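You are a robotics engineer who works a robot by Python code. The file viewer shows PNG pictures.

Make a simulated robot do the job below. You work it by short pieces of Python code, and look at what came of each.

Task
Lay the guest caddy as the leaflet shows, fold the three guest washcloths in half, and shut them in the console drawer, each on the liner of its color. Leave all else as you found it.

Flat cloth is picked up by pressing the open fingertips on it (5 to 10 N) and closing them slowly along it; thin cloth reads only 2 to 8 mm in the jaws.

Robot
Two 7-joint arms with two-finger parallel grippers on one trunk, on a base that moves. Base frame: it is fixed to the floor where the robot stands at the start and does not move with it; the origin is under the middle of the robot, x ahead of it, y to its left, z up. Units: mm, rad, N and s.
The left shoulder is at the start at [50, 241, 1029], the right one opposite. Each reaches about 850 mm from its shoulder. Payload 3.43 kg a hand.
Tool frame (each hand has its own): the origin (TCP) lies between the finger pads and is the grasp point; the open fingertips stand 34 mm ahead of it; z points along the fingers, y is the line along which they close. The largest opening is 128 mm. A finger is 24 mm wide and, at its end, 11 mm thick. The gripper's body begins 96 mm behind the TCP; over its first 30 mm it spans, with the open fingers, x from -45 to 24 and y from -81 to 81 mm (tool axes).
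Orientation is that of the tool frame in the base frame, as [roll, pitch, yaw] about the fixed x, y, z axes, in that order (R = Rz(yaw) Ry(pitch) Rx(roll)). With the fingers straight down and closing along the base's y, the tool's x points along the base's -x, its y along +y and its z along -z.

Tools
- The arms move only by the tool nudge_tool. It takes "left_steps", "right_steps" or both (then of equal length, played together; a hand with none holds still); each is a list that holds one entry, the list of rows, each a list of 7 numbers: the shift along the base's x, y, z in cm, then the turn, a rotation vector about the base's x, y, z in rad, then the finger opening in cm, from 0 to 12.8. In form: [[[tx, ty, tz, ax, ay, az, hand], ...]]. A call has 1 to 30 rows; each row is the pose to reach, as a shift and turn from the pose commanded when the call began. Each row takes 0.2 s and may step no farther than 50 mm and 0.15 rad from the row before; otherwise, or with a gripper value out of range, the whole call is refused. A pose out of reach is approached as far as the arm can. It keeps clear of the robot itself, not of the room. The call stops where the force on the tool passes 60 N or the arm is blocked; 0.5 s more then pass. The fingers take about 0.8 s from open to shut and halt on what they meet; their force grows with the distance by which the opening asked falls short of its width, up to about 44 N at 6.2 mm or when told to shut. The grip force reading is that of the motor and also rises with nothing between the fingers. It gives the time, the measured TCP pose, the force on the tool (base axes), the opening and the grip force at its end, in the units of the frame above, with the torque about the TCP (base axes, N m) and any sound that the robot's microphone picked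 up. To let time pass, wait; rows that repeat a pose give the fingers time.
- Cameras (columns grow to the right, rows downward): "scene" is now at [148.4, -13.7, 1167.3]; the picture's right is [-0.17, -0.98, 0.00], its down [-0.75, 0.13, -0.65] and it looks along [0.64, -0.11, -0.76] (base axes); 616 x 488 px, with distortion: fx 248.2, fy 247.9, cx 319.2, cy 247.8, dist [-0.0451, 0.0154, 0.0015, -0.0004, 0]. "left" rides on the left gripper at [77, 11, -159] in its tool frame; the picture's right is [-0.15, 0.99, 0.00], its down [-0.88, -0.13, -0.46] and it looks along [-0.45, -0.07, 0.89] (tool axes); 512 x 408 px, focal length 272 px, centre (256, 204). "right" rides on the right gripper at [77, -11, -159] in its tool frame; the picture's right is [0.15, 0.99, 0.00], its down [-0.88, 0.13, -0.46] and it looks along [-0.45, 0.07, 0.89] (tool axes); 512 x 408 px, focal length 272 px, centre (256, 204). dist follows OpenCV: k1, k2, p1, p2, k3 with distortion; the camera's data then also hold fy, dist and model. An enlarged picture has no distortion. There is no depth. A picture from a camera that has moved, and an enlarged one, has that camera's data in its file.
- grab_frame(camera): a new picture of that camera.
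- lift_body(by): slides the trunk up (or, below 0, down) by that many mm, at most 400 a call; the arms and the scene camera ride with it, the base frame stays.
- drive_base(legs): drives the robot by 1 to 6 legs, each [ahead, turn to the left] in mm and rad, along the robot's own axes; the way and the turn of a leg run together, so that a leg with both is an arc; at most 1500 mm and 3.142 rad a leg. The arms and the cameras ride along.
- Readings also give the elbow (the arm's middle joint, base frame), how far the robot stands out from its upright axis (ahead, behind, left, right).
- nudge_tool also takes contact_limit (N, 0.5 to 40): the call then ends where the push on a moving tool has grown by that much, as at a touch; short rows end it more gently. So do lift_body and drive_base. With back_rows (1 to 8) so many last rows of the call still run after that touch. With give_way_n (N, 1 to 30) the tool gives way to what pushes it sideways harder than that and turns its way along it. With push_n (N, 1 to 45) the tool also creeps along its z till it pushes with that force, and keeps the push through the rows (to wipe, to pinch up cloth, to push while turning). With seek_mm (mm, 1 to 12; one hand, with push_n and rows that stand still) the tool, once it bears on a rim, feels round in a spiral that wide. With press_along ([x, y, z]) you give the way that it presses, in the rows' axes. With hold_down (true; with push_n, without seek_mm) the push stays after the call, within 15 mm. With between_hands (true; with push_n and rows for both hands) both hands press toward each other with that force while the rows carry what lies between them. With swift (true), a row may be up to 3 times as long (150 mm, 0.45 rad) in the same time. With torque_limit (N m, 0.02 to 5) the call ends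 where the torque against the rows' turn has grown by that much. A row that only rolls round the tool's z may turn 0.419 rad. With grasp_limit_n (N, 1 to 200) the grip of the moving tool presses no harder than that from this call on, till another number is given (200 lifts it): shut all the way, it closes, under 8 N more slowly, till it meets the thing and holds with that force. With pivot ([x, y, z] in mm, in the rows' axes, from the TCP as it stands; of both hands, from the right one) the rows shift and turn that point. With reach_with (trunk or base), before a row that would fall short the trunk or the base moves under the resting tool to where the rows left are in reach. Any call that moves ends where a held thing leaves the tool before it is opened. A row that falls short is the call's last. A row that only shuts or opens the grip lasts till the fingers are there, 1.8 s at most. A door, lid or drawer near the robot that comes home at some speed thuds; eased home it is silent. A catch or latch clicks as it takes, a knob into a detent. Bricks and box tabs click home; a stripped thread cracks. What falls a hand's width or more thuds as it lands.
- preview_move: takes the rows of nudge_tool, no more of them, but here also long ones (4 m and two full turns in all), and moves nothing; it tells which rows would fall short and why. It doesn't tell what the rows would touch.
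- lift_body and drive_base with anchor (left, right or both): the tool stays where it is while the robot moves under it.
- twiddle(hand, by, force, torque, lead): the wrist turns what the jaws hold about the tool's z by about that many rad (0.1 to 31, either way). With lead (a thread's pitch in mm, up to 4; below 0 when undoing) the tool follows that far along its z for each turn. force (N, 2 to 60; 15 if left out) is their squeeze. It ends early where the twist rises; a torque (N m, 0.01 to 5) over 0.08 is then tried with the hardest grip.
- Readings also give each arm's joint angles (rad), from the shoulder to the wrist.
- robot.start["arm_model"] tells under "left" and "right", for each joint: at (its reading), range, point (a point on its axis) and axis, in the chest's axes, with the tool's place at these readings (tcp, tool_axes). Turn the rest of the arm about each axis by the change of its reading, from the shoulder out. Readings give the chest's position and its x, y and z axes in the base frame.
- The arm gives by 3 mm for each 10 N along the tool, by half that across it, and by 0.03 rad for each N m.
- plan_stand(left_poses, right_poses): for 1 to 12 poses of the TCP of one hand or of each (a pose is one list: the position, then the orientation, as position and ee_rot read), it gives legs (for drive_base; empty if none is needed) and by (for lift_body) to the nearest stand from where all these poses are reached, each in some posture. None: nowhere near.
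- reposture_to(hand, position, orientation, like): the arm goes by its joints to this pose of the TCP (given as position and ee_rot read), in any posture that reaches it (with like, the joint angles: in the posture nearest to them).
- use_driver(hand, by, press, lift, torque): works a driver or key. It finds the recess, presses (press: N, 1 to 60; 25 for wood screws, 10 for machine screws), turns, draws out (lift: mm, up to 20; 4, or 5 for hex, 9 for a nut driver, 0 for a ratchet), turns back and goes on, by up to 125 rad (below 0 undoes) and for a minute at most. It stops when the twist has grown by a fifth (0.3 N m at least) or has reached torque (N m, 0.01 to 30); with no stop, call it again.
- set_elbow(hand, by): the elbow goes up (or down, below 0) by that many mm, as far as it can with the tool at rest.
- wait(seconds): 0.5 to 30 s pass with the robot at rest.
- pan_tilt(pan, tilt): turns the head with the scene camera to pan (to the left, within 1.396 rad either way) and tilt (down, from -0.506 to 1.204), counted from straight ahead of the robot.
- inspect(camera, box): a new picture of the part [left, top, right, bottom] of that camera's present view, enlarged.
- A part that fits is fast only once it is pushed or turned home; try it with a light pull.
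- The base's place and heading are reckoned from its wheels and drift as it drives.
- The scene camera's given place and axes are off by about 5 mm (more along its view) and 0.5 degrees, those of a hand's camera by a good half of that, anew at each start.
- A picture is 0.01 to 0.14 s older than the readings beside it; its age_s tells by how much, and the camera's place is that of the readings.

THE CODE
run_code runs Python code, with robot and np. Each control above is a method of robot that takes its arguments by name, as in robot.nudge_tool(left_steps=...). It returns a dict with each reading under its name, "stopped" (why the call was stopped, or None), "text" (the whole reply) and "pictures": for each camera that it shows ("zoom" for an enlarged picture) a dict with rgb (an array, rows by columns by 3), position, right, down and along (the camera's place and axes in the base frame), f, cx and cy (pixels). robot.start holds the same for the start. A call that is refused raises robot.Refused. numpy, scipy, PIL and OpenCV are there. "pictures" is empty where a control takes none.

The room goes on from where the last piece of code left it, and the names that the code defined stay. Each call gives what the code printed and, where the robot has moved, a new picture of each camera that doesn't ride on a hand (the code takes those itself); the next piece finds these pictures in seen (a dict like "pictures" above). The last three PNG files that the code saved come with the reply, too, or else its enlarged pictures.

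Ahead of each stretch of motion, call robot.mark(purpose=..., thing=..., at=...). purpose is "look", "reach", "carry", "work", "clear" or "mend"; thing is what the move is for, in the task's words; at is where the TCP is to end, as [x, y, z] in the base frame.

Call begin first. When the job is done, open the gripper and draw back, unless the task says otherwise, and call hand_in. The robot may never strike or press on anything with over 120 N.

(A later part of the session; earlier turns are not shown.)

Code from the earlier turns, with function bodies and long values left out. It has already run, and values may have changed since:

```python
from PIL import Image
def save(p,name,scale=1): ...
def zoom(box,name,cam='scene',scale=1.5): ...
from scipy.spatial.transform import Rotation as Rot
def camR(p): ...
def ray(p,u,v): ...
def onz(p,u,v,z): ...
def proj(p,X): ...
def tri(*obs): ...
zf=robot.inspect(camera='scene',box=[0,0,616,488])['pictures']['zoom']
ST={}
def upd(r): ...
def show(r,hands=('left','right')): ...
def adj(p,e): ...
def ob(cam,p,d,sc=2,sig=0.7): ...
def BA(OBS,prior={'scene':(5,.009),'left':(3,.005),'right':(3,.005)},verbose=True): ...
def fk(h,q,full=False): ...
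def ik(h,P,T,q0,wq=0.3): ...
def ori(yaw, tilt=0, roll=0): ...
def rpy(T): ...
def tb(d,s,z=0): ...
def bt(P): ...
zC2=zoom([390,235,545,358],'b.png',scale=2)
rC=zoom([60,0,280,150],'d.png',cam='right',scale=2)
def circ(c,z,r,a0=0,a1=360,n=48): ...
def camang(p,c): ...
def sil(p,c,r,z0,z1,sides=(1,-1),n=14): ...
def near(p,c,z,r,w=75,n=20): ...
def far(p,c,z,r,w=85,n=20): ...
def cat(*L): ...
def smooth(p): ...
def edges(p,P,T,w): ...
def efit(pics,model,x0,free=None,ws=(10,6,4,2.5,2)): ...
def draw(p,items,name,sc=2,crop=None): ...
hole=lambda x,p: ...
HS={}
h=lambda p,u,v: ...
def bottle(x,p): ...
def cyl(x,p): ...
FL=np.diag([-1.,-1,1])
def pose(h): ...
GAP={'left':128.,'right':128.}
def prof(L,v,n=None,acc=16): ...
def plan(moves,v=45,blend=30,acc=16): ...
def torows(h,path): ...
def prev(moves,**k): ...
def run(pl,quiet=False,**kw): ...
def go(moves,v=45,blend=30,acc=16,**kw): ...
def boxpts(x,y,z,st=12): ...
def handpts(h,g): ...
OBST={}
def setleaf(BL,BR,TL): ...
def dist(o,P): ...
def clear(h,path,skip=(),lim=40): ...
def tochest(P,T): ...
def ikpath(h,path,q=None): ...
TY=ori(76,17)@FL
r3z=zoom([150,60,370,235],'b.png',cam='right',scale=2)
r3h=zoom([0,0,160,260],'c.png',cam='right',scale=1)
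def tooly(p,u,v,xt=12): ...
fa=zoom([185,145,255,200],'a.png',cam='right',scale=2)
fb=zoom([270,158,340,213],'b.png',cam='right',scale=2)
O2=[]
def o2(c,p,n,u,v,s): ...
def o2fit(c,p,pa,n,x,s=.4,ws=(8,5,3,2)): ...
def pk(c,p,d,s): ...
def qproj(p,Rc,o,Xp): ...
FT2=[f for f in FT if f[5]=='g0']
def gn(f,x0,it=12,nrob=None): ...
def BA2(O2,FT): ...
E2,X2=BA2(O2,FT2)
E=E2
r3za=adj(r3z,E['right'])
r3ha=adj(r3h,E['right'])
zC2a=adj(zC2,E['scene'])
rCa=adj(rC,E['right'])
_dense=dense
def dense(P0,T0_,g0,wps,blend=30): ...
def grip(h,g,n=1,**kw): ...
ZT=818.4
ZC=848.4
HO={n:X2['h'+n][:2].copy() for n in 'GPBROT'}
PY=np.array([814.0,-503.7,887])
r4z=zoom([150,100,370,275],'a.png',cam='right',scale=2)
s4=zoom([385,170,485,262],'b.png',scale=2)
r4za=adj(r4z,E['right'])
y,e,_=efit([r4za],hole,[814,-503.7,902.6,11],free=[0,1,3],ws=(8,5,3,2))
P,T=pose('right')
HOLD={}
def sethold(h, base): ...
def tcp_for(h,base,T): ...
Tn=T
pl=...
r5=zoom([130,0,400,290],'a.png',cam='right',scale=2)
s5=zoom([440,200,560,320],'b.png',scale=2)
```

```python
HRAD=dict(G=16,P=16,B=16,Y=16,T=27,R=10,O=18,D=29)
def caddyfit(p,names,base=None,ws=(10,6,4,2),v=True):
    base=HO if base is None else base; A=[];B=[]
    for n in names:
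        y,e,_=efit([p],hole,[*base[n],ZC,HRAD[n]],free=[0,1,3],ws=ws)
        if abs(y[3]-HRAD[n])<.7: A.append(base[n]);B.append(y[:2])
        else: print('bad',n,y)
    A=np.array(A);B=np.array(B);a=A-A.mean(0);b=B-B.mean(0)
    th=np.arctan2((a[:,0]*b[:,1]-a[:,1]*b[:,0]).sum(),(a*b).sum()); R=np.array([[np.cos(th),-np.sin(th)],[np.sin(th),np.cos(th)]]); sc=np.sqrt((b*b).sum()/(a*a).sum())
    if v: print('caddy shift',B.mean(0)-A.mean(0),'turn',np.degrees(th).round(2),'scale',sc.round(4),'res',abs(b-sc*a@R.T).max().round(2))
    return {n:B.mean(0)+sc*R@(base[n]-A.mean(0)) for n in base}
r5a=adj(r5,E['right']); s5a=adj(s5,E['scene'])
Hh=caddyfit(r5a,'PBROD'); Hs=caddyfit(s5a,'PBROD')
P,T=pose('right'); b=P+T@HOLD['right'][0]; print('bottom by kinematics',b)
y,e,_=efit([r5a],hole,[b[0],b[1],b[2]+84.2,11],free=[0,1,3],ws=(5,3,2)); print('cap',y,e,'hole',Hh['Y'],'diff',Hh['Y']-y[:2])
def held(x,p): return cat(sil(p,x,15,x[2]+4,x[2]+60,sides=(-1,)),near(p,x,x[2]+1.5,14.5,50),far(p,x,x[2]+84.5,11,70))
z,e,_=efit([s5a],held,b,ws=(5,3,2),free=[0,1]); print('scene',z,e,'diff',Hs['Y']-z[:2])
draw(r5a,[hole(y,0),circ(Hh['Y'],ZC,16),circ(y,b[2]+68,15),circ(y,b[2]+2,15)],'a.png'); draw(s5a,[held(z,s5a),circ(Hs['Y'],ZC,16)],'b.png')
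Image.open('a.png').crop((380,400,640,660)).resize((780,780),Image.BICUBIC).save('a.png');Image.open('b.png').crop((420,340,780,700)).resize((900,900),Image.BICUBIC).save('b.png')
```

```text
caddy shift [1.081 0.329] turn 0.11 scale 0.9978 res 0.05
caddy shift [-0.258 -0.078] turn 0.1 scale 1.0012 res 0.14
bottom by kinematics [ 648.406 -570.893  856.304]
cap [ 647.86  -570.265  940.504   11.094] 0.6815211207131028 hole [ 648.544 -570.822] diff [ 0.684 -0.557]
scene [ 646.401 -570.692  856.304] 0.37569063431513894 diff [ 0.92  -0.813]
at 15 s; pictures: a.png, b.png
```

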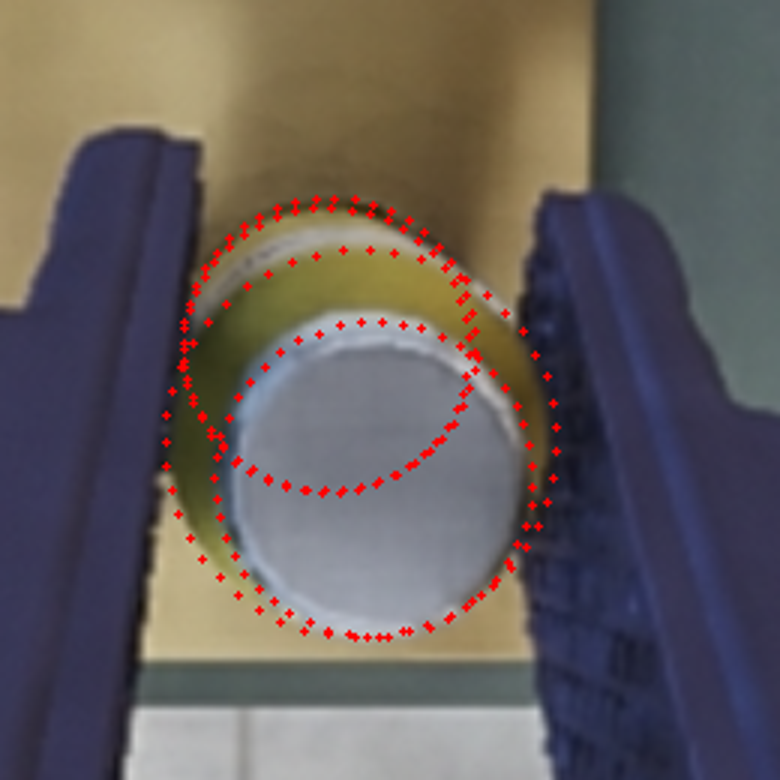

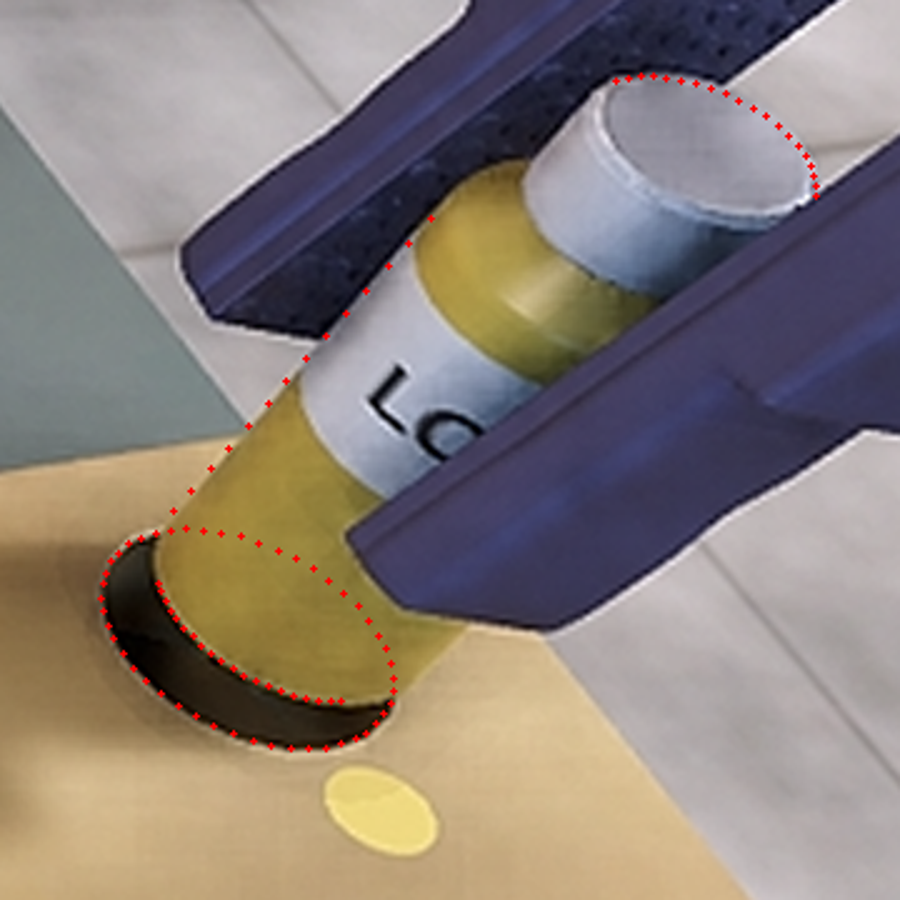

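```python
def lower(h,dxy,dz,lim=4,first=3,step=5,**kw):
    zs=list(np.arange(first,dz,step))+[dz]; g=GAP[h]/10
    P0=pose(h)[0]
    r=upd(robot.nudge_tool(**{h+'_steps':[[[dxy[0]/10,dxy[1]/10,-float(z)/10,0,0,0,g] for z in zs]]},contact_limit=lim,**kw)); show(r,[h]); print('  moved',pose(h)[0]-P0); return r
r=lower('right',(.8,-.7),37)
P,T=pose('right'); print('bottom',P+T@HOLD['right'][0]); print(r['text'])
s6=zoom([440,200,560,320],'b.png',scale=2)
```

```text
t 17.3 stopped: stopped in row 8 (right hand): the force on the tool changed by as much as was asked; the commanded pose now lies on the row's line, as far along as the tool got
  right [647.3, -571.5, 895.4] [-3.14, -0.297, 1.331] F [0.3, 1.4, 1.5] gap 28.8 gf 16.9
  moved [  1.5  -0.1 -28.1]
bottom [ 649.906 -570.993  828.204]
time: 17.3
left_position: [761.2, 23.7, 1135.3]
left_ee_rot: [-3.141, 0.0, 3.036]
left_ft_force: [-0.5, 0.5, 0.2]
left_ft_torque: [-0.02, 0.02, 0.01]
left_finger_gap: 128.2
left_gripper_force: 0.2
left_joint angles: [1.665, 0.475, -1.175, 1.571, 1.663, -2.009, 1.134]
left_elbow: [656.8, 272.9, 1244.0]
right_position: [647.3, -571.5, 895.4]
right_ee_rot: [-3.14, -0.297, 1.331]
right_ft_force: [0.3, 1.4, 1.5]
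right_ft_torque: [0.0, -0.03, -0.01]
right_finger_gap: 28.8
right_gripper_force: 16.9
right_joint angles: [1.243, 1.426, -1.477, 1.503, -1.3, 1.29, -1.438]
right_elbow: [340.2, -610.1, 1192.8]
right joints allow a turn about the tool's z of: [4.363, -1.571]
trunk travel left (down, up): [-380.0, 21.0]
robot x, y, heading: [286.4, -54.4, -0.111]
stands out: [510.0, 280.0, 437.0, 601.0]
chest position: [285.6, -56.2, 1209.3]
chest axes: [[0.9944, -0.1054, 0.0002], [0.1054, 0.9944, -0.0002], [-0.0002, 0.0002, 1.0]]
head pan, tilt: [-0.173, 0.867]
stopped in row 8 (right hand): the force on the tool changed by as much as was asked; the commanded pose now lies on the row's line, as far along as the tool got
at 17 s; pictures: scene, b.png
```

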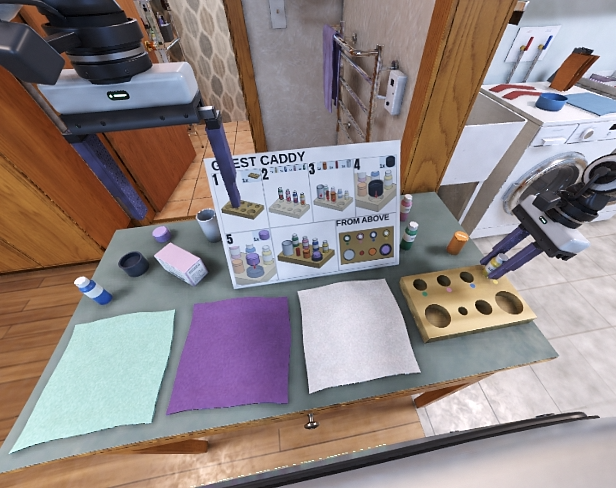

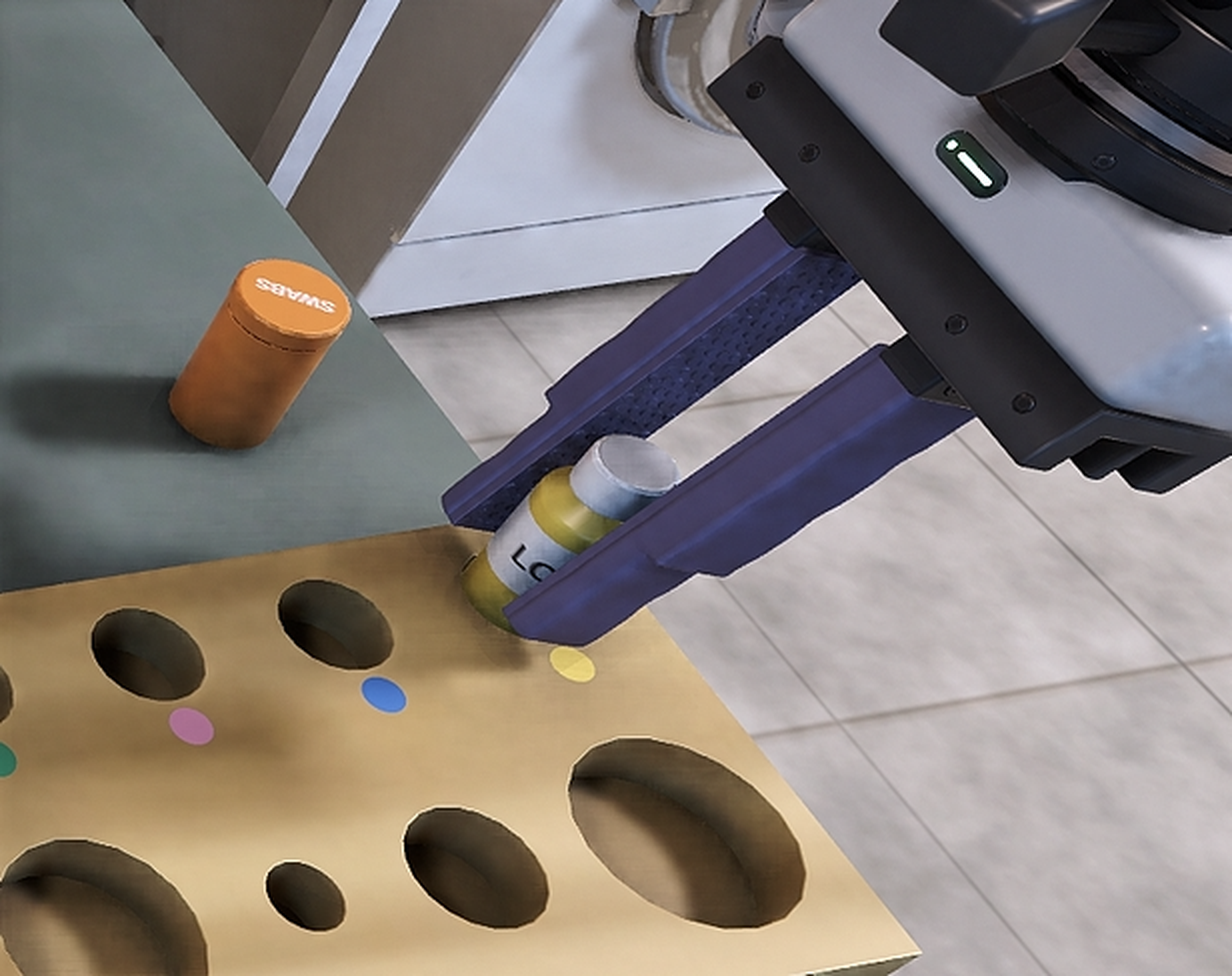

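```python
P,T=pose('right')
robot.mark(purpose='clear',thing='yellow bottle',at=(P+[0,0,70]).tolist())
grip('right',46)
OBST['yellow']=('cyl',*HO['Y'],15,912)
PG=np.array([802.3,-435.0,887])
pl=plan({'right':[(P+[0,0,88],TY,46),(PG-TY[:,2]*100+[-10,-12,0],TY,46),(PG-TY[:,2]*68,TY,46)]},v=45,blend=35)
print(len(pl['right']),clear('right',pl['right'][2:]))
robot.mark(purpose='reach',thing='green bottle',at=PG.tolist())
r=run(pl)
r6=zoom([150,60,370,235],'a.png',cam='right',scale=2); r6a=adj(r6,E['right'])
y,e,_=efit([r6a],hole,[*PG[:2],884,15],free=[0,1,3],ws=(10,6,4,2)); print('green body',y,e)
r6f=robot.grab_frame(camera='right')['pictures']['right']; save(r6f,'b.png',2)
```

```text
t 18.1 stopped: None
  right [646.2, -571.1, 894.7] [-3.14, -0.297, 1.331] F [0.0, -0.7, 0.4] gap 46.0 gf 0.1
9 {'yellow': (25.3, 'fing', 0), 'green': (18.4, 'fing', 6)}
t 20.4 stopped: None
  right [796.6, -454.3, 950.5] [-3.141, -0.296, 1.322] F [0.4, 0.1, -0.8] gap 46.0 gf 0.1
   off [-0.9 -0.  -1.5] [-0.03  0.04 -0.25] q [1.396, 0.937, -1.393, 1.241, -1.412, 1.45, -1.15]
green body [ 803.834 -435.52   884.      11.951] 0.0342924141728853
at 20 s; pictures: scene, a.png, b.png
```

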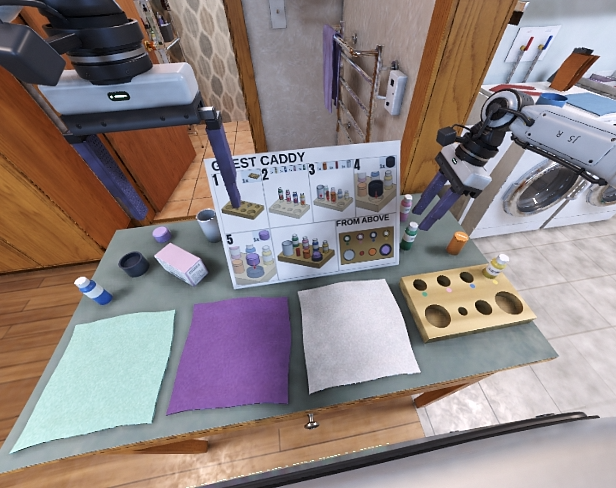

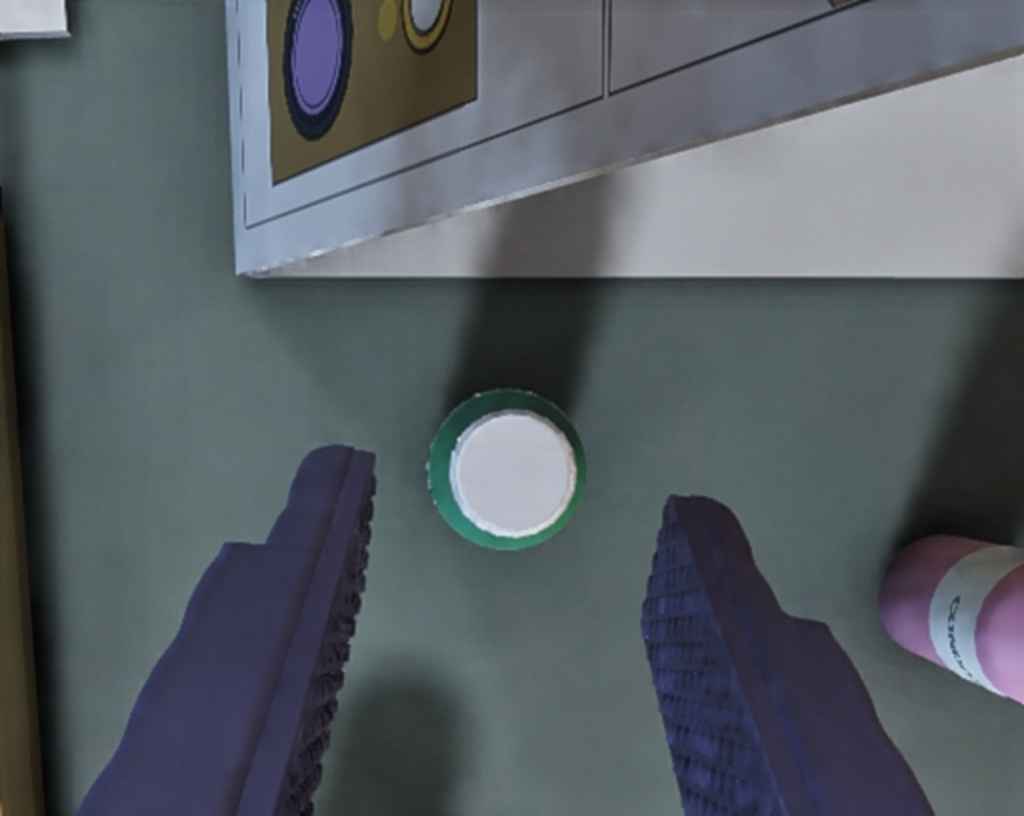

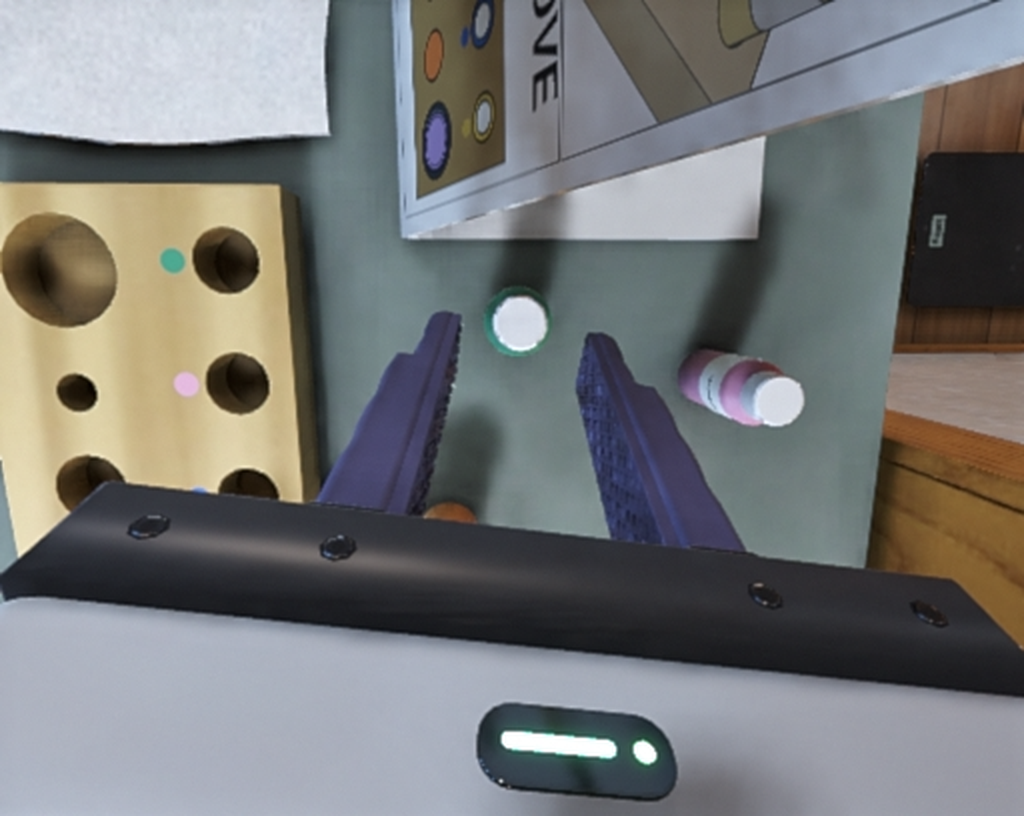

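```python
y,e,_=efit([r6a],hole,[803,-435.2,902.6,11],free=[0,1,3],ws=(4,3,2)); print('cap',y)
PG=np.array([y[0],y[1],887])-2.5*TY[:,1]
pl=plan({'right':[(PG,TY,46)]},v=25,acc=10); print(clear('right',pl['right'],('green',)))
r=run(pl); r=grip('right',0,grasp_limit_n=20)
def capfit(h,guess,ztop,r=11,box=[150,100,370,275],name=None):
    p=adj(robot.inspect(camera=h,box=box)['pictures']['zoom'],E[h])
    y,e,_=efit([p],hole,[guess[0],guess[1],ztop,r],free=[0,1],ws=(8,5,3,2)); print('top fit',y,round(e,2))
    if name: draw(p,[hole(y,0)],name)
    return y
if 27<ST['right_finger_gap']<31:
    y=capfit('right',y,902.6); sethold('right',[y[0],y[1],ZT]); print(HOLD['right'])
    P,Tn=pose('right'); del OBST['green']
    pl=plan({'right':[(P+[-3,-6,62],Tn,0),(tcp_for('right',[*HO['G'],ZC+32],Tn)+[10,-12,0],Tn,0),(tcp_for('right',[*HO['G'],ZC+7],Tn),Tn,0)]},v=40,blend=25)
    print(len(pl['right']),clear('right',[(a,b,30) for a,b,c in pl['right']]))
    bl=[a+b@HOLD['right'][0] for a,b,c in pl['right']]; print(np.array(bl).round(0)); 
    dl=min(dist(OBST['leaf'],np.vstack([circ(b,b[2]+k,15)[0] for k in(0,30,60)])).min() for b in bl); print('bottle to leaflet',dl)
    if dl>12:
        robot.mark(purpose='carry',thing='green bottle',at=tcp_for('right',[*HO['G'],ZT+8],Tn).tolist())
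        r=run(pl)
        r7=zoom([100,60,400,300],'a.png',cam='right',scale=2); s7=zoom([385,205,505,325],'b.png',scale=2)
```

```text
cap [ 802.917 -434.851  902.6     11.03 ]
{'leaf': (17.0, 'fing', 4)}
t 21.8 stopped: None
  right [801.0, -434.6, 888.2] [3.14, -0.297, 1.331] F [-0.6, -0.2, -0.1] gap 46.0 gf 0.0
   off [ 0.5 -0.4  1.2] [-0.   -0.09  0.23] q [1.288, 0.881, -1.414, 1.215, -1.445, 1.325, -1.159]
t 23.1 stopped: None
  right [801.1, -434.6, 888.1] [3.14, -0.297, 1.331] F [0.7, -0.4, 0.7] gap 28.9 gf 13.0
top fit [ 804.877 -435.004  902.6     11.   ] 0.4
(array([-19.915,   3.659,  66.802]), array([ 0.293,  0.002, -0.956]))
8 {'leaf': (19.9, 'fing', 0)}
[[ 804. -436.  832.]
 [ 803. -439.  860.]
 [ 787. -437.  879.]
 [ 755. -427.  880.]
 [ 721. -417.  880.]
 [ 688. -407.  880.]
 [ 671. -398.  867.]
 [ 666. -392.  855.]]
bottle to leaflet 29.282926435528363
t 25.1 stopped: None
  right [662.8, -391.9, 925.2] [3.14, -0.297, 1.331] F [0.5, 0.6, -0.2] gap 28.8 gf 17.1
   off [ 0.3 -0.3  0.1] [-0.  0. -0.] q [1.25, 1.276, -1.388, 1.95, -1.491, 1.279, -0.806]
at 25 s; pictures: scene, a.png, b.png
```

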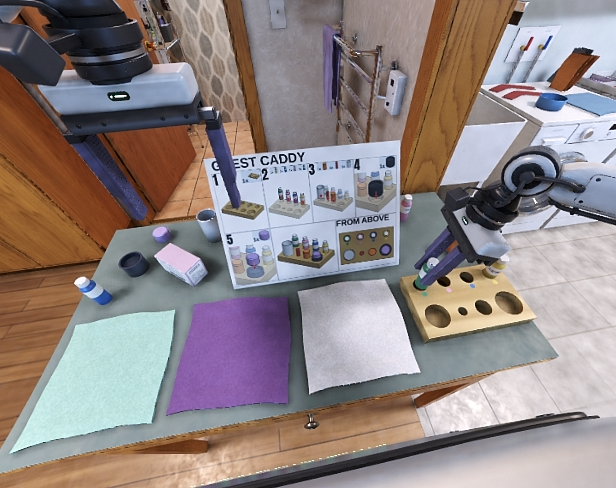

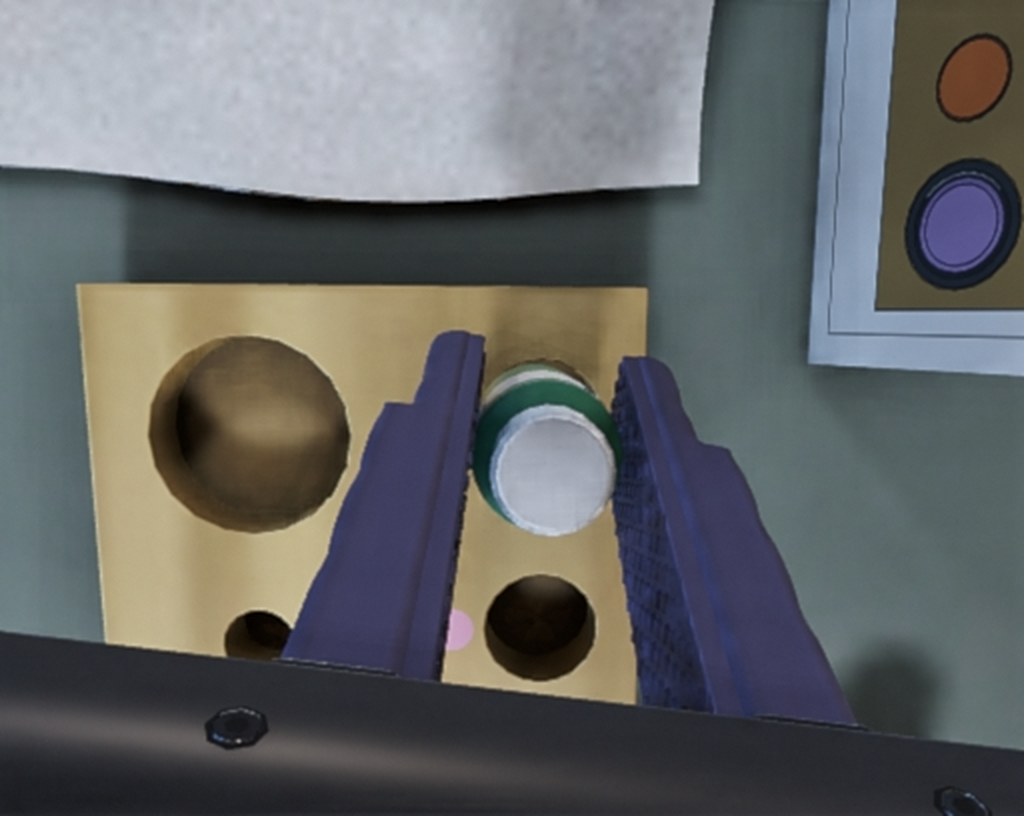

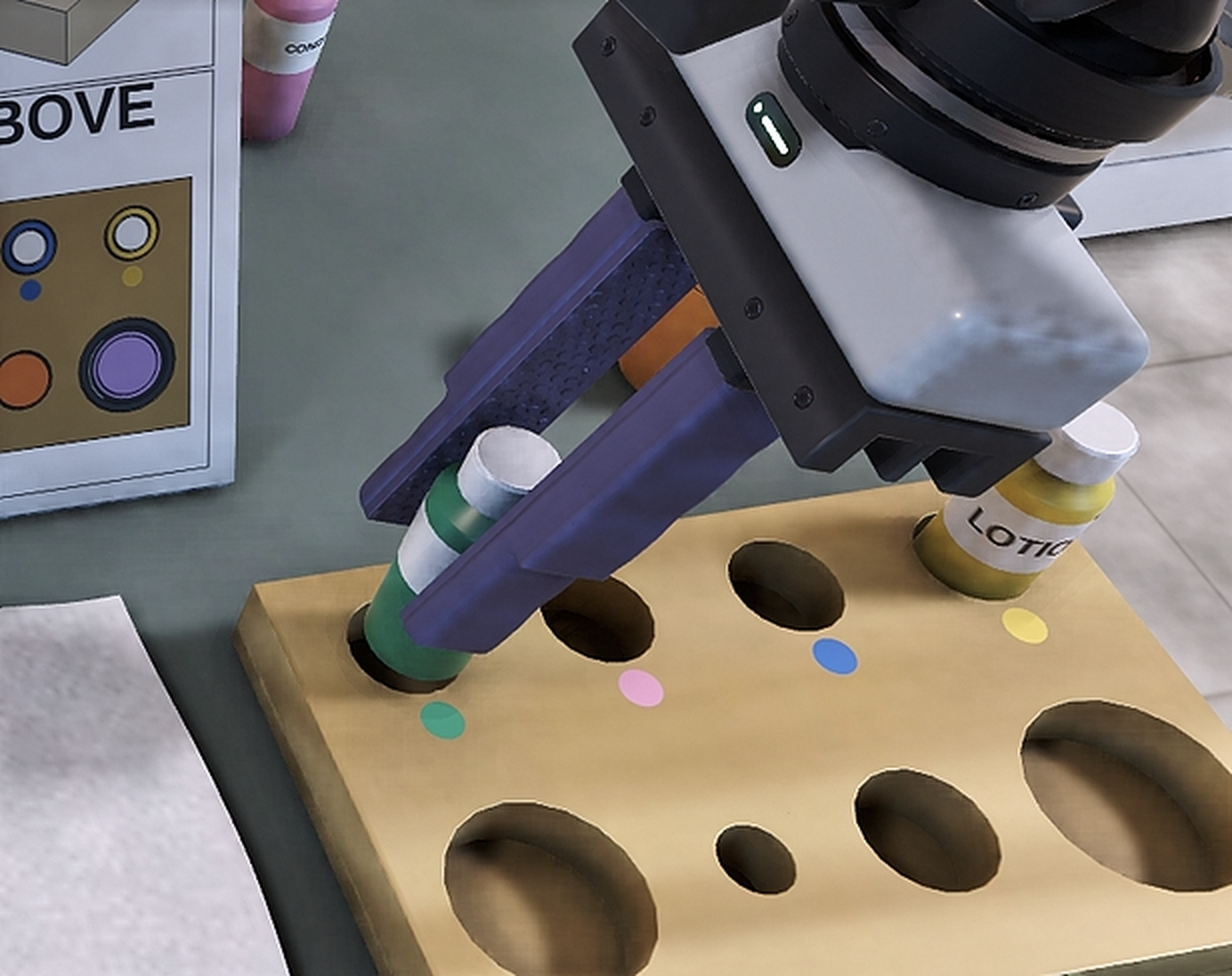

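```python
def align(h,n,ph,ps,nh,ns,sides=(-1,)):
    pa=adj(ph,E[h]); sa=adj(ps,E['scene'])
    Hh=caddyfit(pa,nh); Hs=caddyfit(sa,ns)
    P,T=pose(h); b=P+T@HOLD[h][0]
    y,e,_=efit([pa],hole,[b[0],b[1],b[2]+84.2,11],free=[0,1],ws=(5,3,2)); d1=Hh[n]-y[:2]
    z,e,_=efit([sa],held,b,ws=(5,3,2),free=[0,1]); d2=Hs[n]-z[:2]
    print('bottom',b,'hand',d1,'scene',d2); return d1,d2,b
d1,d2,b=align('right','G',r7,s7,'TP','BRO')
if np.linalg.norm(d1-d2)<1.6 and np.linalg.norm(d1)<3:
    r=lower('right',(d1+d2)/2,b[2]-822); P,T=pose('right'); print('bottom',P+T@HOLD['right'][0])
    s7=zoom([385,205,505,325],'b.png',scale=2)
```

```text
caddy shift [ 2.151 -0.073] turn 0.06 scale 0.9996 res 0.0
caddy shift [-0.271 -0.128] turn 0.05 scale 0.9991 res 0.06
bottom [ 666.577 -392.304  855.5  ] hand [ 2.556 -0.519] scene [ 1.84  -0.371]
t 27.3 stopped: stopped in row 8 (right hand): the force on the tool changed by as much as was asked; the commanded pose now lies on the row's line, as far along as the tool got
  right [665.1, -391.2, 895.5] [3.14, -0.297, 1.331] F [-0.1, -0.2, 1.0] gap 28.8 gf 17.1
  moved [  2.3   0.7 -29.7]
bottom [ 668.877 -391.604  825.8  ]
at 27 s; pictures: scene, b.png
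```

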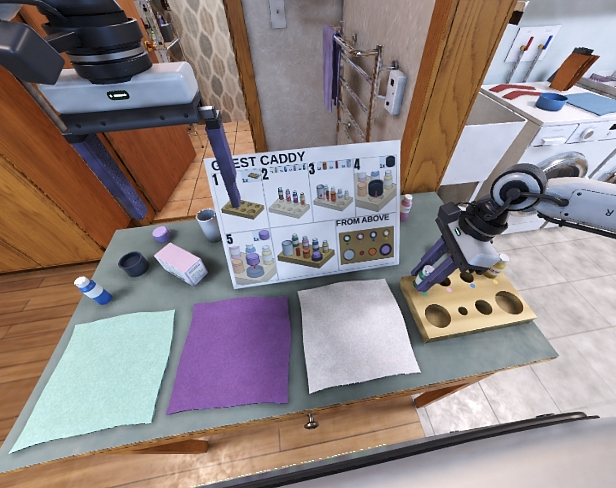

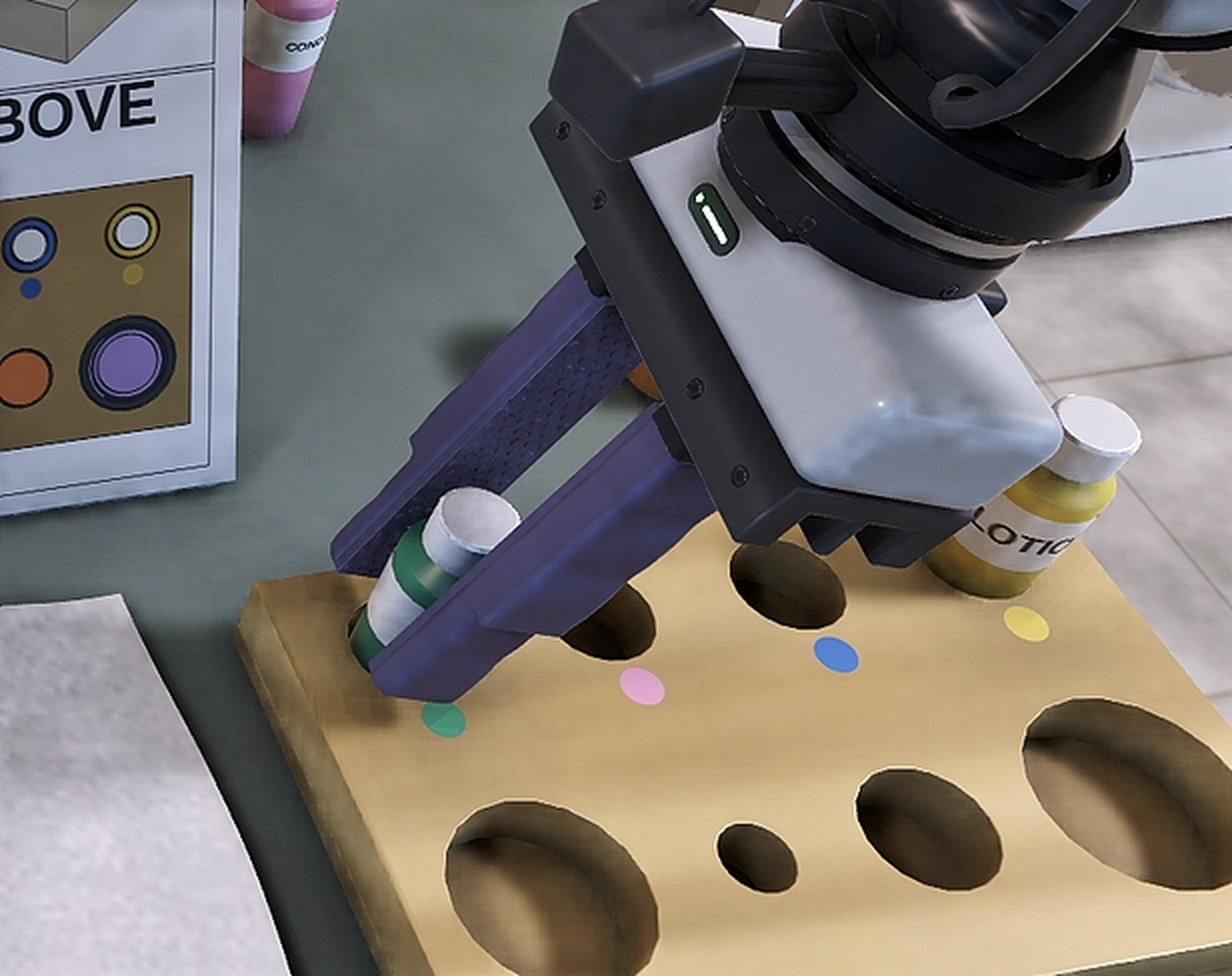

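```python
OBST['green']=('cyl',*HO['G'],15,912)
P,T=pose('right')
for yaw,tilt in((30,20),(25,25),(35,25),(20,28)):
    TP=ori(yaw,tilt)@FL; PP=np.array([907.4,-479,888])-2.5*TP[:,1]
    GAP['right']=46
    pl=plan({'right':[(P+[0,-6,85],TY,46),(PP-TP[:,2]*110+[-25,-25,-8],TP,46),(PP-TP[:,2]*68,TP,46),(PP,TP,46)]},v=45,blend=35)
    print(yaw,tilt,len(pl['right']),clear('right',pl['right'][2:],('pink',)),ikpath('right',pl['right'])[-1])
GAP['right']=0
def chest_at(head,z=1209,xy=(286.4,-54.4)):
    C=Rot.from_euler('z',head,degrees=True).as_matrix(); return lambda P,T:(C.T@(np.array(P)-[xy[0],xy[1],z]),C.T@T)
ql=np.array([1.3,.3,-1.2,1.0,1.6,-1.3,.5])
for head in(-45,-52,-60):
  for tilt in(15,25):
    out=[]
    for n,z in(('B',895),('T',900),('D',880)):
        yaw=-62; q,e=ik('left',*chest_at(head)([*HO[n],z],ori(yaw,tilt)),ql,1.); out.append((n,q.round(2).tolist(),round(e,1)))
    print(head,tilt,out)
for head in(-6,-20):
  for tilt in(15,25):
    out=[]
    for n,Pp,yaw in(('blue',(851,340,888),10),('tumb',(986,74,895),-25),('dish',(926,277,868),5),('soap',(1020,228,860),0)):
        q,e=ik('left',*chest_at(head)(Pp,ori(yaw,tilt)),ql,1.); out.append((n,q.round(2).tolist(),round(e,1)))
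    print(head,tilt,out)
```

```text
30 20 13 {'green': (24.9, 'fing', 0), 'leaf': (29.6, 'cam', 9)} (array([ 1.328,  0.669, -1.413,  0.797, -1.528,  1.142, -0.558]), np.float64(0.0009541862841654138))
25 25 14 {'green': (24.2, 'fing', 0), 'leaf': (31.9, 'cam', 11)} (array([ 1.295,  0.756, -1.411,  0.945, -1.54 ,  1.025, -0.42 ]), np.float64(0.0008071508838187827))
35 25 12 {'green': (26.4, 'fing', 0), 'leaf': (26.6, 'cam', 8)} (array([ 1.299,  0.715, -1.389,  0.824, -1.443,  1.086, -0.703]), np.float64(0.0009695458344492044))
20 28 14 {'green': (26.3, 'fing', 0), 'leaf': (30.9, 'body', 10)} (array([ 1.276,  0.807, -1.418,  1.044, -1.588,  0.941, -0.272]), np.float64(0.0008124536242306785))
-45 15 [('B', [1.37, -0.07, -1.52, 0.95, 1.19, -1.31, 0.75], np.float64(0.0)), ('T', [1.27, 0.22, -1.5, 1.72, 1.04, -1.52, 1.18], np.float64(0.0)), ('D', [1.35, -0.39, -1.57, 0.61, 1.2, -1.25, 0.75], np.float64(2.9))]
-45 25 [('B', [1.31, 0.04, -1.52, 1.2, 0.97, -1.24, 0.93], np.float64(0.0)), ('T', [1.18, 0.27, -1.49, 1.86, 0.79, -1.52, 1.26], np.float64(0.0)), ('D', [1.31, -0.27, -1.6, 0.91, 0.98, -1.19, 0.99], np.float64(0.0))]
-52 15 [('B', [1.35, 0.14, -1.5, 1.16, 1.15, -1.35, 0.87], np.float64(0.0)), ('T', [1.24, 0.38, -1.46, 1.84, 1.02, -1.56, 1.26], np.float64(0.0)), ('D', [1.35, -0.17, -1.55, 0.86, 1.16, -1.3, 0.9], np.float64(0.0))]
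-52 25 [('B', [1.28, 0.22, -1.48, 1.36, 0.92, -1.3, 1.02], np.float64(0.0)), ('T', [1.14, 0.41, -1.45, 1.98, 0.77, -1.57, 1.32], np.float64(0.0)), ('D', [1.3, -0.07, -1.56, 1.11, 0.92, -1.26, 1.1], np.float64(0.0))]
-60 15 [('B', [1.31, 0.36, -1.45, 1.36, 1.11, -1.4, 0.98], np.float64(0.0)), ('T', [1.19, 0.55, -1.41, 1.98, 1.0, -1.6, 1.34], np.float64(0.0)), ('D', [1.33, 0.07, -1.51, 1.11, 1.11, -1.36, 1.04], np.float64(0.0))]
-60 25 [('B', [1.23, 0.42, -1.42, 1.54, 0.88, -1.36, 1.1], np.float64(0.0)), ('T', [1.09, 0.57, -1.4, 2.1, 0.74, -1.62, 1.4], np.float64(0.0)), ('D', [1.26, 0.14, -1.5, 1.31, 0.87, -1.34, 1.2], np.float64(0.0))]
-6 15 [('blue', [1.15, 1.18, -1.3, 1.55, 1.25, -1.23, 0.68], np.float64(0.0)), ('tumb', [1.36, 0.33, -1.41, 0.76, 1.34, -1.23, 0.09], np.float64(0.0)), ('dish', [1.22, 0.86, -1.35, 1.21, 1.23, -1.22, 0.56], np.float64(0.0)), ('soap', [1.35, 0.26, -1.38, 0.17, 1.4, -1.12, 0.01], np.float64(0.2))]
-6 25 [('blue', [1.07, 1.27, -1.3, 1.71, 1.07, -1.07, 0.83], np.float64(0.0)), ('tumb', [1.29, 0.5, -1.38, 1.05, 1.23, -1.07, 0.24], np.float64(0.0)), ('dish', [1.13, 0.96, -1.31, 1.41, 1.06, -1.08, 0.72], np.float64(0.0)), ('soap', [1.26, 0.57, -1.39, 0.81, 1.21, -0.99, 0.39], np.float64(0.0))]
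-20 15 [('blue', [1.1, 1.61, -1.42, 1.74, 1.35, -1.06, 0.73], np.float64(0.0)), ('tumb', [1.27, 0.82, -1.34, 1.21, 1.3, -1.25, 0.3], np.float64(0.0)), ('dish', [1.09, 1.3, -1.33, 1.48, 1.3, -1.13, 0.66], np.float64(0.0)), ('soap', [1.2, 0.93, -1.32, 0.95, 1.32, -1.16, 0.38], np.float64(0.0))]
-20 25 [('blue', [1.1, 1.69, -1.5, 1.88, 1.12, -0.88, 0.93], np.float64(0.0)), ('tumb', [1.18, 0.94, -1.3, 1.4, 1.19, -1.08, 0.41], np.float64(0.0)), ('dish', [1.03, 1.39, -1.36, 1.64, 1.11, -0.95, 0.85], np.float64(0.0)), ('soap', [1.12, 1.05, -1.31, 1.19, 1.18, -0.98, 0.57], np.float64(0.0))]
at 27 s; pictures: none, as the robot has not moved
```

```python
P,T=pose('right')
robot.mark(purpose='clear',thing='green bottle',at=(P+[0,0,70]).tolist())
grip('right',46)
TP=ori(28,22)@FL; PP=np.array([907.4,-479,888])-2.5*TP[:,1]
pl=plan({'right':[(P+[0,-6,85],TY,46),(PP-TP[:,2]*110+[-25,-25,-8],TP,46),(PP-TP[:,2]*68,TP,46)]},v=45,blend=35)
print(len(pl['right']),clear('right',pl['right'][2:]))
robot.mark(purpose='reach',thing='pink bottle',at=PP.tolist())
r=run(pl)
r8=zoom([150,60,370,235],'a.png',cam='right',scale=1); r8a=adj(r8,E['right'])
y,e,_=efit([r8a],hole,[907.4,-479,902.6,11],free=[0,1,3],ws=(8,5,3,2)); print('cap',y,e)
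r8f=robot.grab_frame(camera='right')['pictures']['right']; save(r8f,'b.png',2)
```

```text
t 28.0 stopped: None
  right [665.1, -391.2, 895.5] [3.14, -0.297, 1.331] F [0.2, 0.9, 0.4] gap 46.2 gf 0.1
12 {'green': (23.7, 'fing', 0), 'pink': (18.0, 'fing', 9)}
t 30.8 stopped: None
  right [885.0, -488.8, 951.0] [3.14, -0.382, 0.493] F [-0.1, -0.1, 0.3] gap 46.2 gf 0.2
   off [ 1.3 -0.  -0. ] [-0.13  0.06  0.21] q [1.405, 0.838, -1.395, 1.049, -1.541, 1.208, -0.422]
cap [ 907.936 -479.372  902.6     13.64 ] 0.6410862486772615
at 31 s; pictures: scene, a.png, b.png
```

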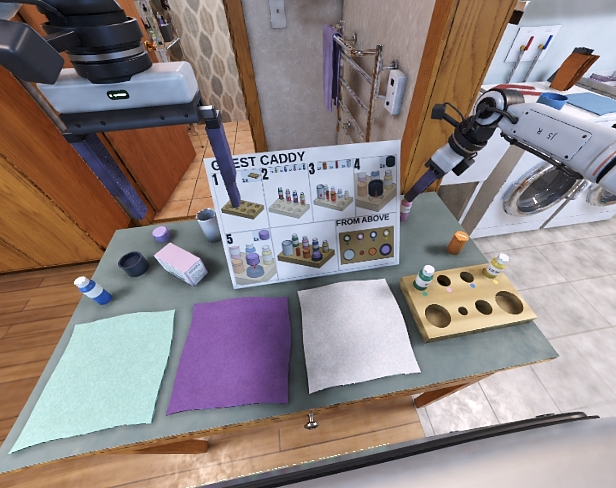

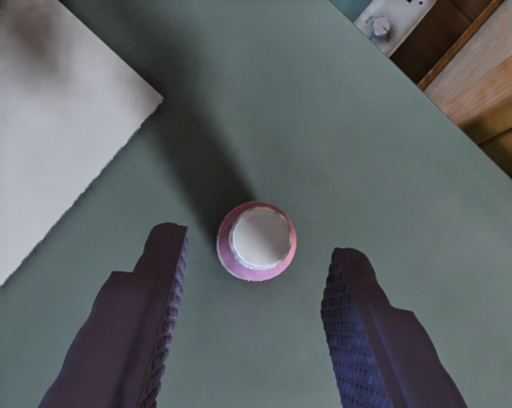

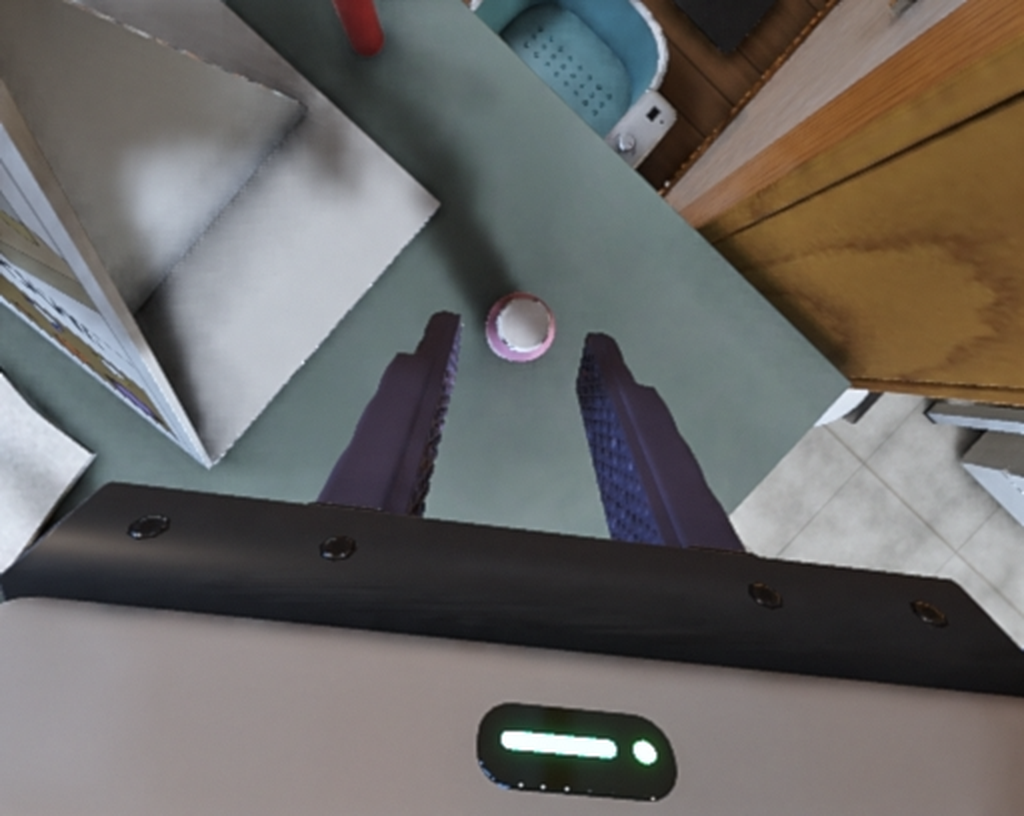

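```python
r8fa=adj(r8f,E['right'])
r9=zoom([100,0,240,112],'a.png',cam='right',scale=2); r9a=adj(r9,E['right'])
for n,uv,z in(('red',(371,42),ZT),('plate corner',(440,204),ZT+3),('plate front',(212,467),ZT+3),('strut back',(305,112),ZT+3),('strut front',(138,312),ZT+3),('back edge',(470,8),ZT),('back corner',(850,385),ZT)):
    P=onz(r8fa,uv[0]/2,uv[1]/2,z); print(n,P,bt(P))
y,e,_=efit([r8a],hole,[907.4,-479,884,15],free=[0,1,3],ws=(5,3,2)); print('pink body',y,e)
sT=zoom([330,130,410,200],'b.png',scale=1); sTa=adj(sT,E['scene'])
```

```text
red [ 989.18  -330.504  818.4  ] [502.9 711.3]
plate corner [ 942.711 -407.867  821.4  ] [465.1 793.3]
plate front [ 752.182 -388.63   821.4  ] [273.6 794.7]
strut back [ 938.753 -324.372  821.4  ] [452.2 710.7]
strut front [ 800.706 -311.353  821.4  ] [313.5 712.7]
back edge [1034.734 -361.937  818.4  ] [551.6 737.7]
back corner [1002.344 -658.181  818.4  ] [ 551.4 1035.7]
pink body [ 909.312 -479.734  884.      14.679] 0.46466401774900423
at 31 s; pictures: a.png, b.png
```

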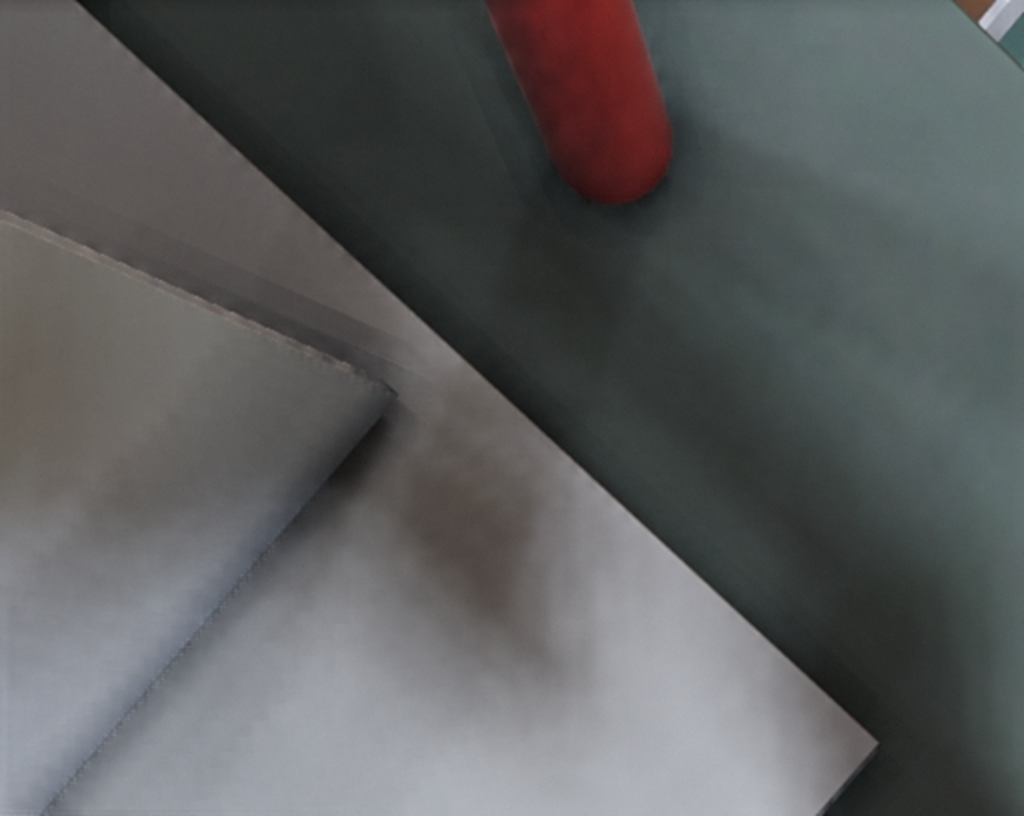

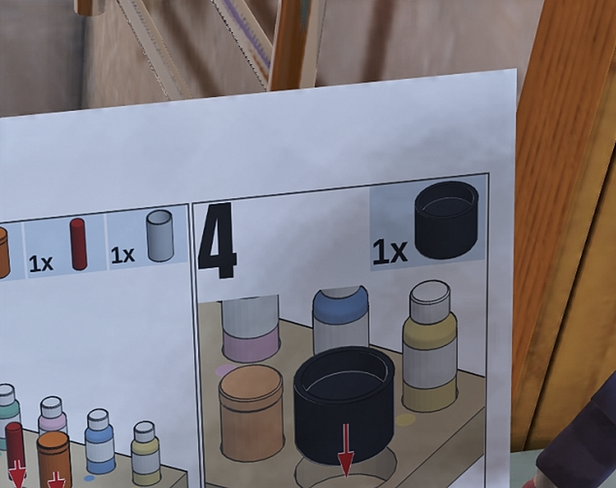

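```python
def redm(x,p): return cat(sil(p,x,x[2],ZT+4,ZT+24),near(p,x,ZT+1,x[2]-.4,60))
xr,e,_=efit([r9a],redm,[989,-330.5,9],ws=(14,8,5,3,2)); print('red',xr,e,bt(xr))
Ptr=tri(h(sTa,517*2,68*2),(adj(zf,E['scene']),853/2,29/2)); print('leaflet top right',Ptr,bt(Ptr[0]))
PP=np.array([908.6,-479.5,888])-2.8*TP[:,1]
pl=plan({'right':[(PP,TP,46)]},v=25,acc=10); print(clear('right',pl['right'],('pink',)))
r=run(pl); r=grip('right',0,grasp_limit_n=20)
if 27<ST['right_finger_gap']<31:
    y=capfit('right',(908.6,-479.5),902.6,name='c.png'); sethold('right',[y[0],y[1],ZT]); print(HOLD['right'])
    P,T=pose('right'); del OBST['pink']; Tn=Rot.from_euler('z',42,degrees=True).as_matrix()@T; Tm=Rot.from_euler('z',8,degrees=True).as_matrix()@T
    pl=plan({'right':[(P+[-25,-8,50],T,0),(tcp_for('right',[790,-478,ZC+32],Tm),Tm,0),(tcp_for('right',[*HO['P'],ZC+30],Tn)+[12,-3,0],Tn,0),(tcp_for('right',[*HO['P'],ZC+7],Tn),Tn,0)]},v=42,blend=25)
    print(len(pl['right']),clear('right',[(a,b,30) for a,b,c in pl['right']]))
    def heldclear(h,path,rad,ht):
        bl=[a+b@HOLD[h][0] for a,b,c in path]; out={}
        for n,o in OBST.items():
            d=min(dist(o,np.vstack([circ(b,b[2]+k,rad)[0] for k in(0,ht/2,ht)])).min() for b in bl)
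            if d<50: out[n]=round(float(d),1)
        return out
    hc=heldclear('right',pl['right'],15,70); print(hc)
    if min(hc.values())>12:
        robot.mark(purpose='carry',thing='pink bottle',at=tcp_for('right',[*HO['P'],ZT+8],Tn).tolist())
        r=run(pl)
        r7=zoom([100,60,400,300],'a.png',cam='right',scale=2); s7=zoom([405,205,525,325],'b.png',scale=2)
```

```text
red [ 988.878 -328.553    8.751] 0.23315483836612005 [502.4 709.4]
leaflet top right (array([ 898.9, -404.2, 1083.3]), [1.4, 1.4]) [421.2 794.4]
{'leaf': (30.8, 'cam', 2)}
t 32.3 stopped: None
  right [905.3, -478.1, 887.9] [3.141, -0.384, 0.48] F [0.1, 0.5, -0.3] gap 46.2 gf 0.0
   off [-2.  -1.1 -0.1] [-0.03 -0.02 -0.51] q [1.311, 0.714, -1.4, 0.876, -1.545, 1.1, -0.485]
t 33.7 stopped: None
  right [905.3, -478.5, 888.1] [3.139, -0.384, 0.482] F [0.1, 0.3, 0.5] gap 29.1 gf 17.3
top fit [ 908.127 -479.029  902.6     11.   ] 0.25
(array([-24.016,   1.609,  65.475]), array([ 0.375,  0.002, -0.927]))
11 {'leaf': (29.9, 'cam', 0), 'green': (20.9, 'fing', 9)}
{'green': 30.2}
t 36.4 stopped: None
  right [658.1, -454.1, 924.7] [-3.139, -0.382, 1.212] F [0.3, -0.7, -1.3] gap 28.7 gf 22.2
   off [ 0.5 -0.8 -0.4] [-0.01  0.3  -0.06] q [1.187, 1.426, -1.353, 1.852, -1.351, 1.201, -0.972]
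at 36 s; pictures: scene, c.png, a.png, b.png
```

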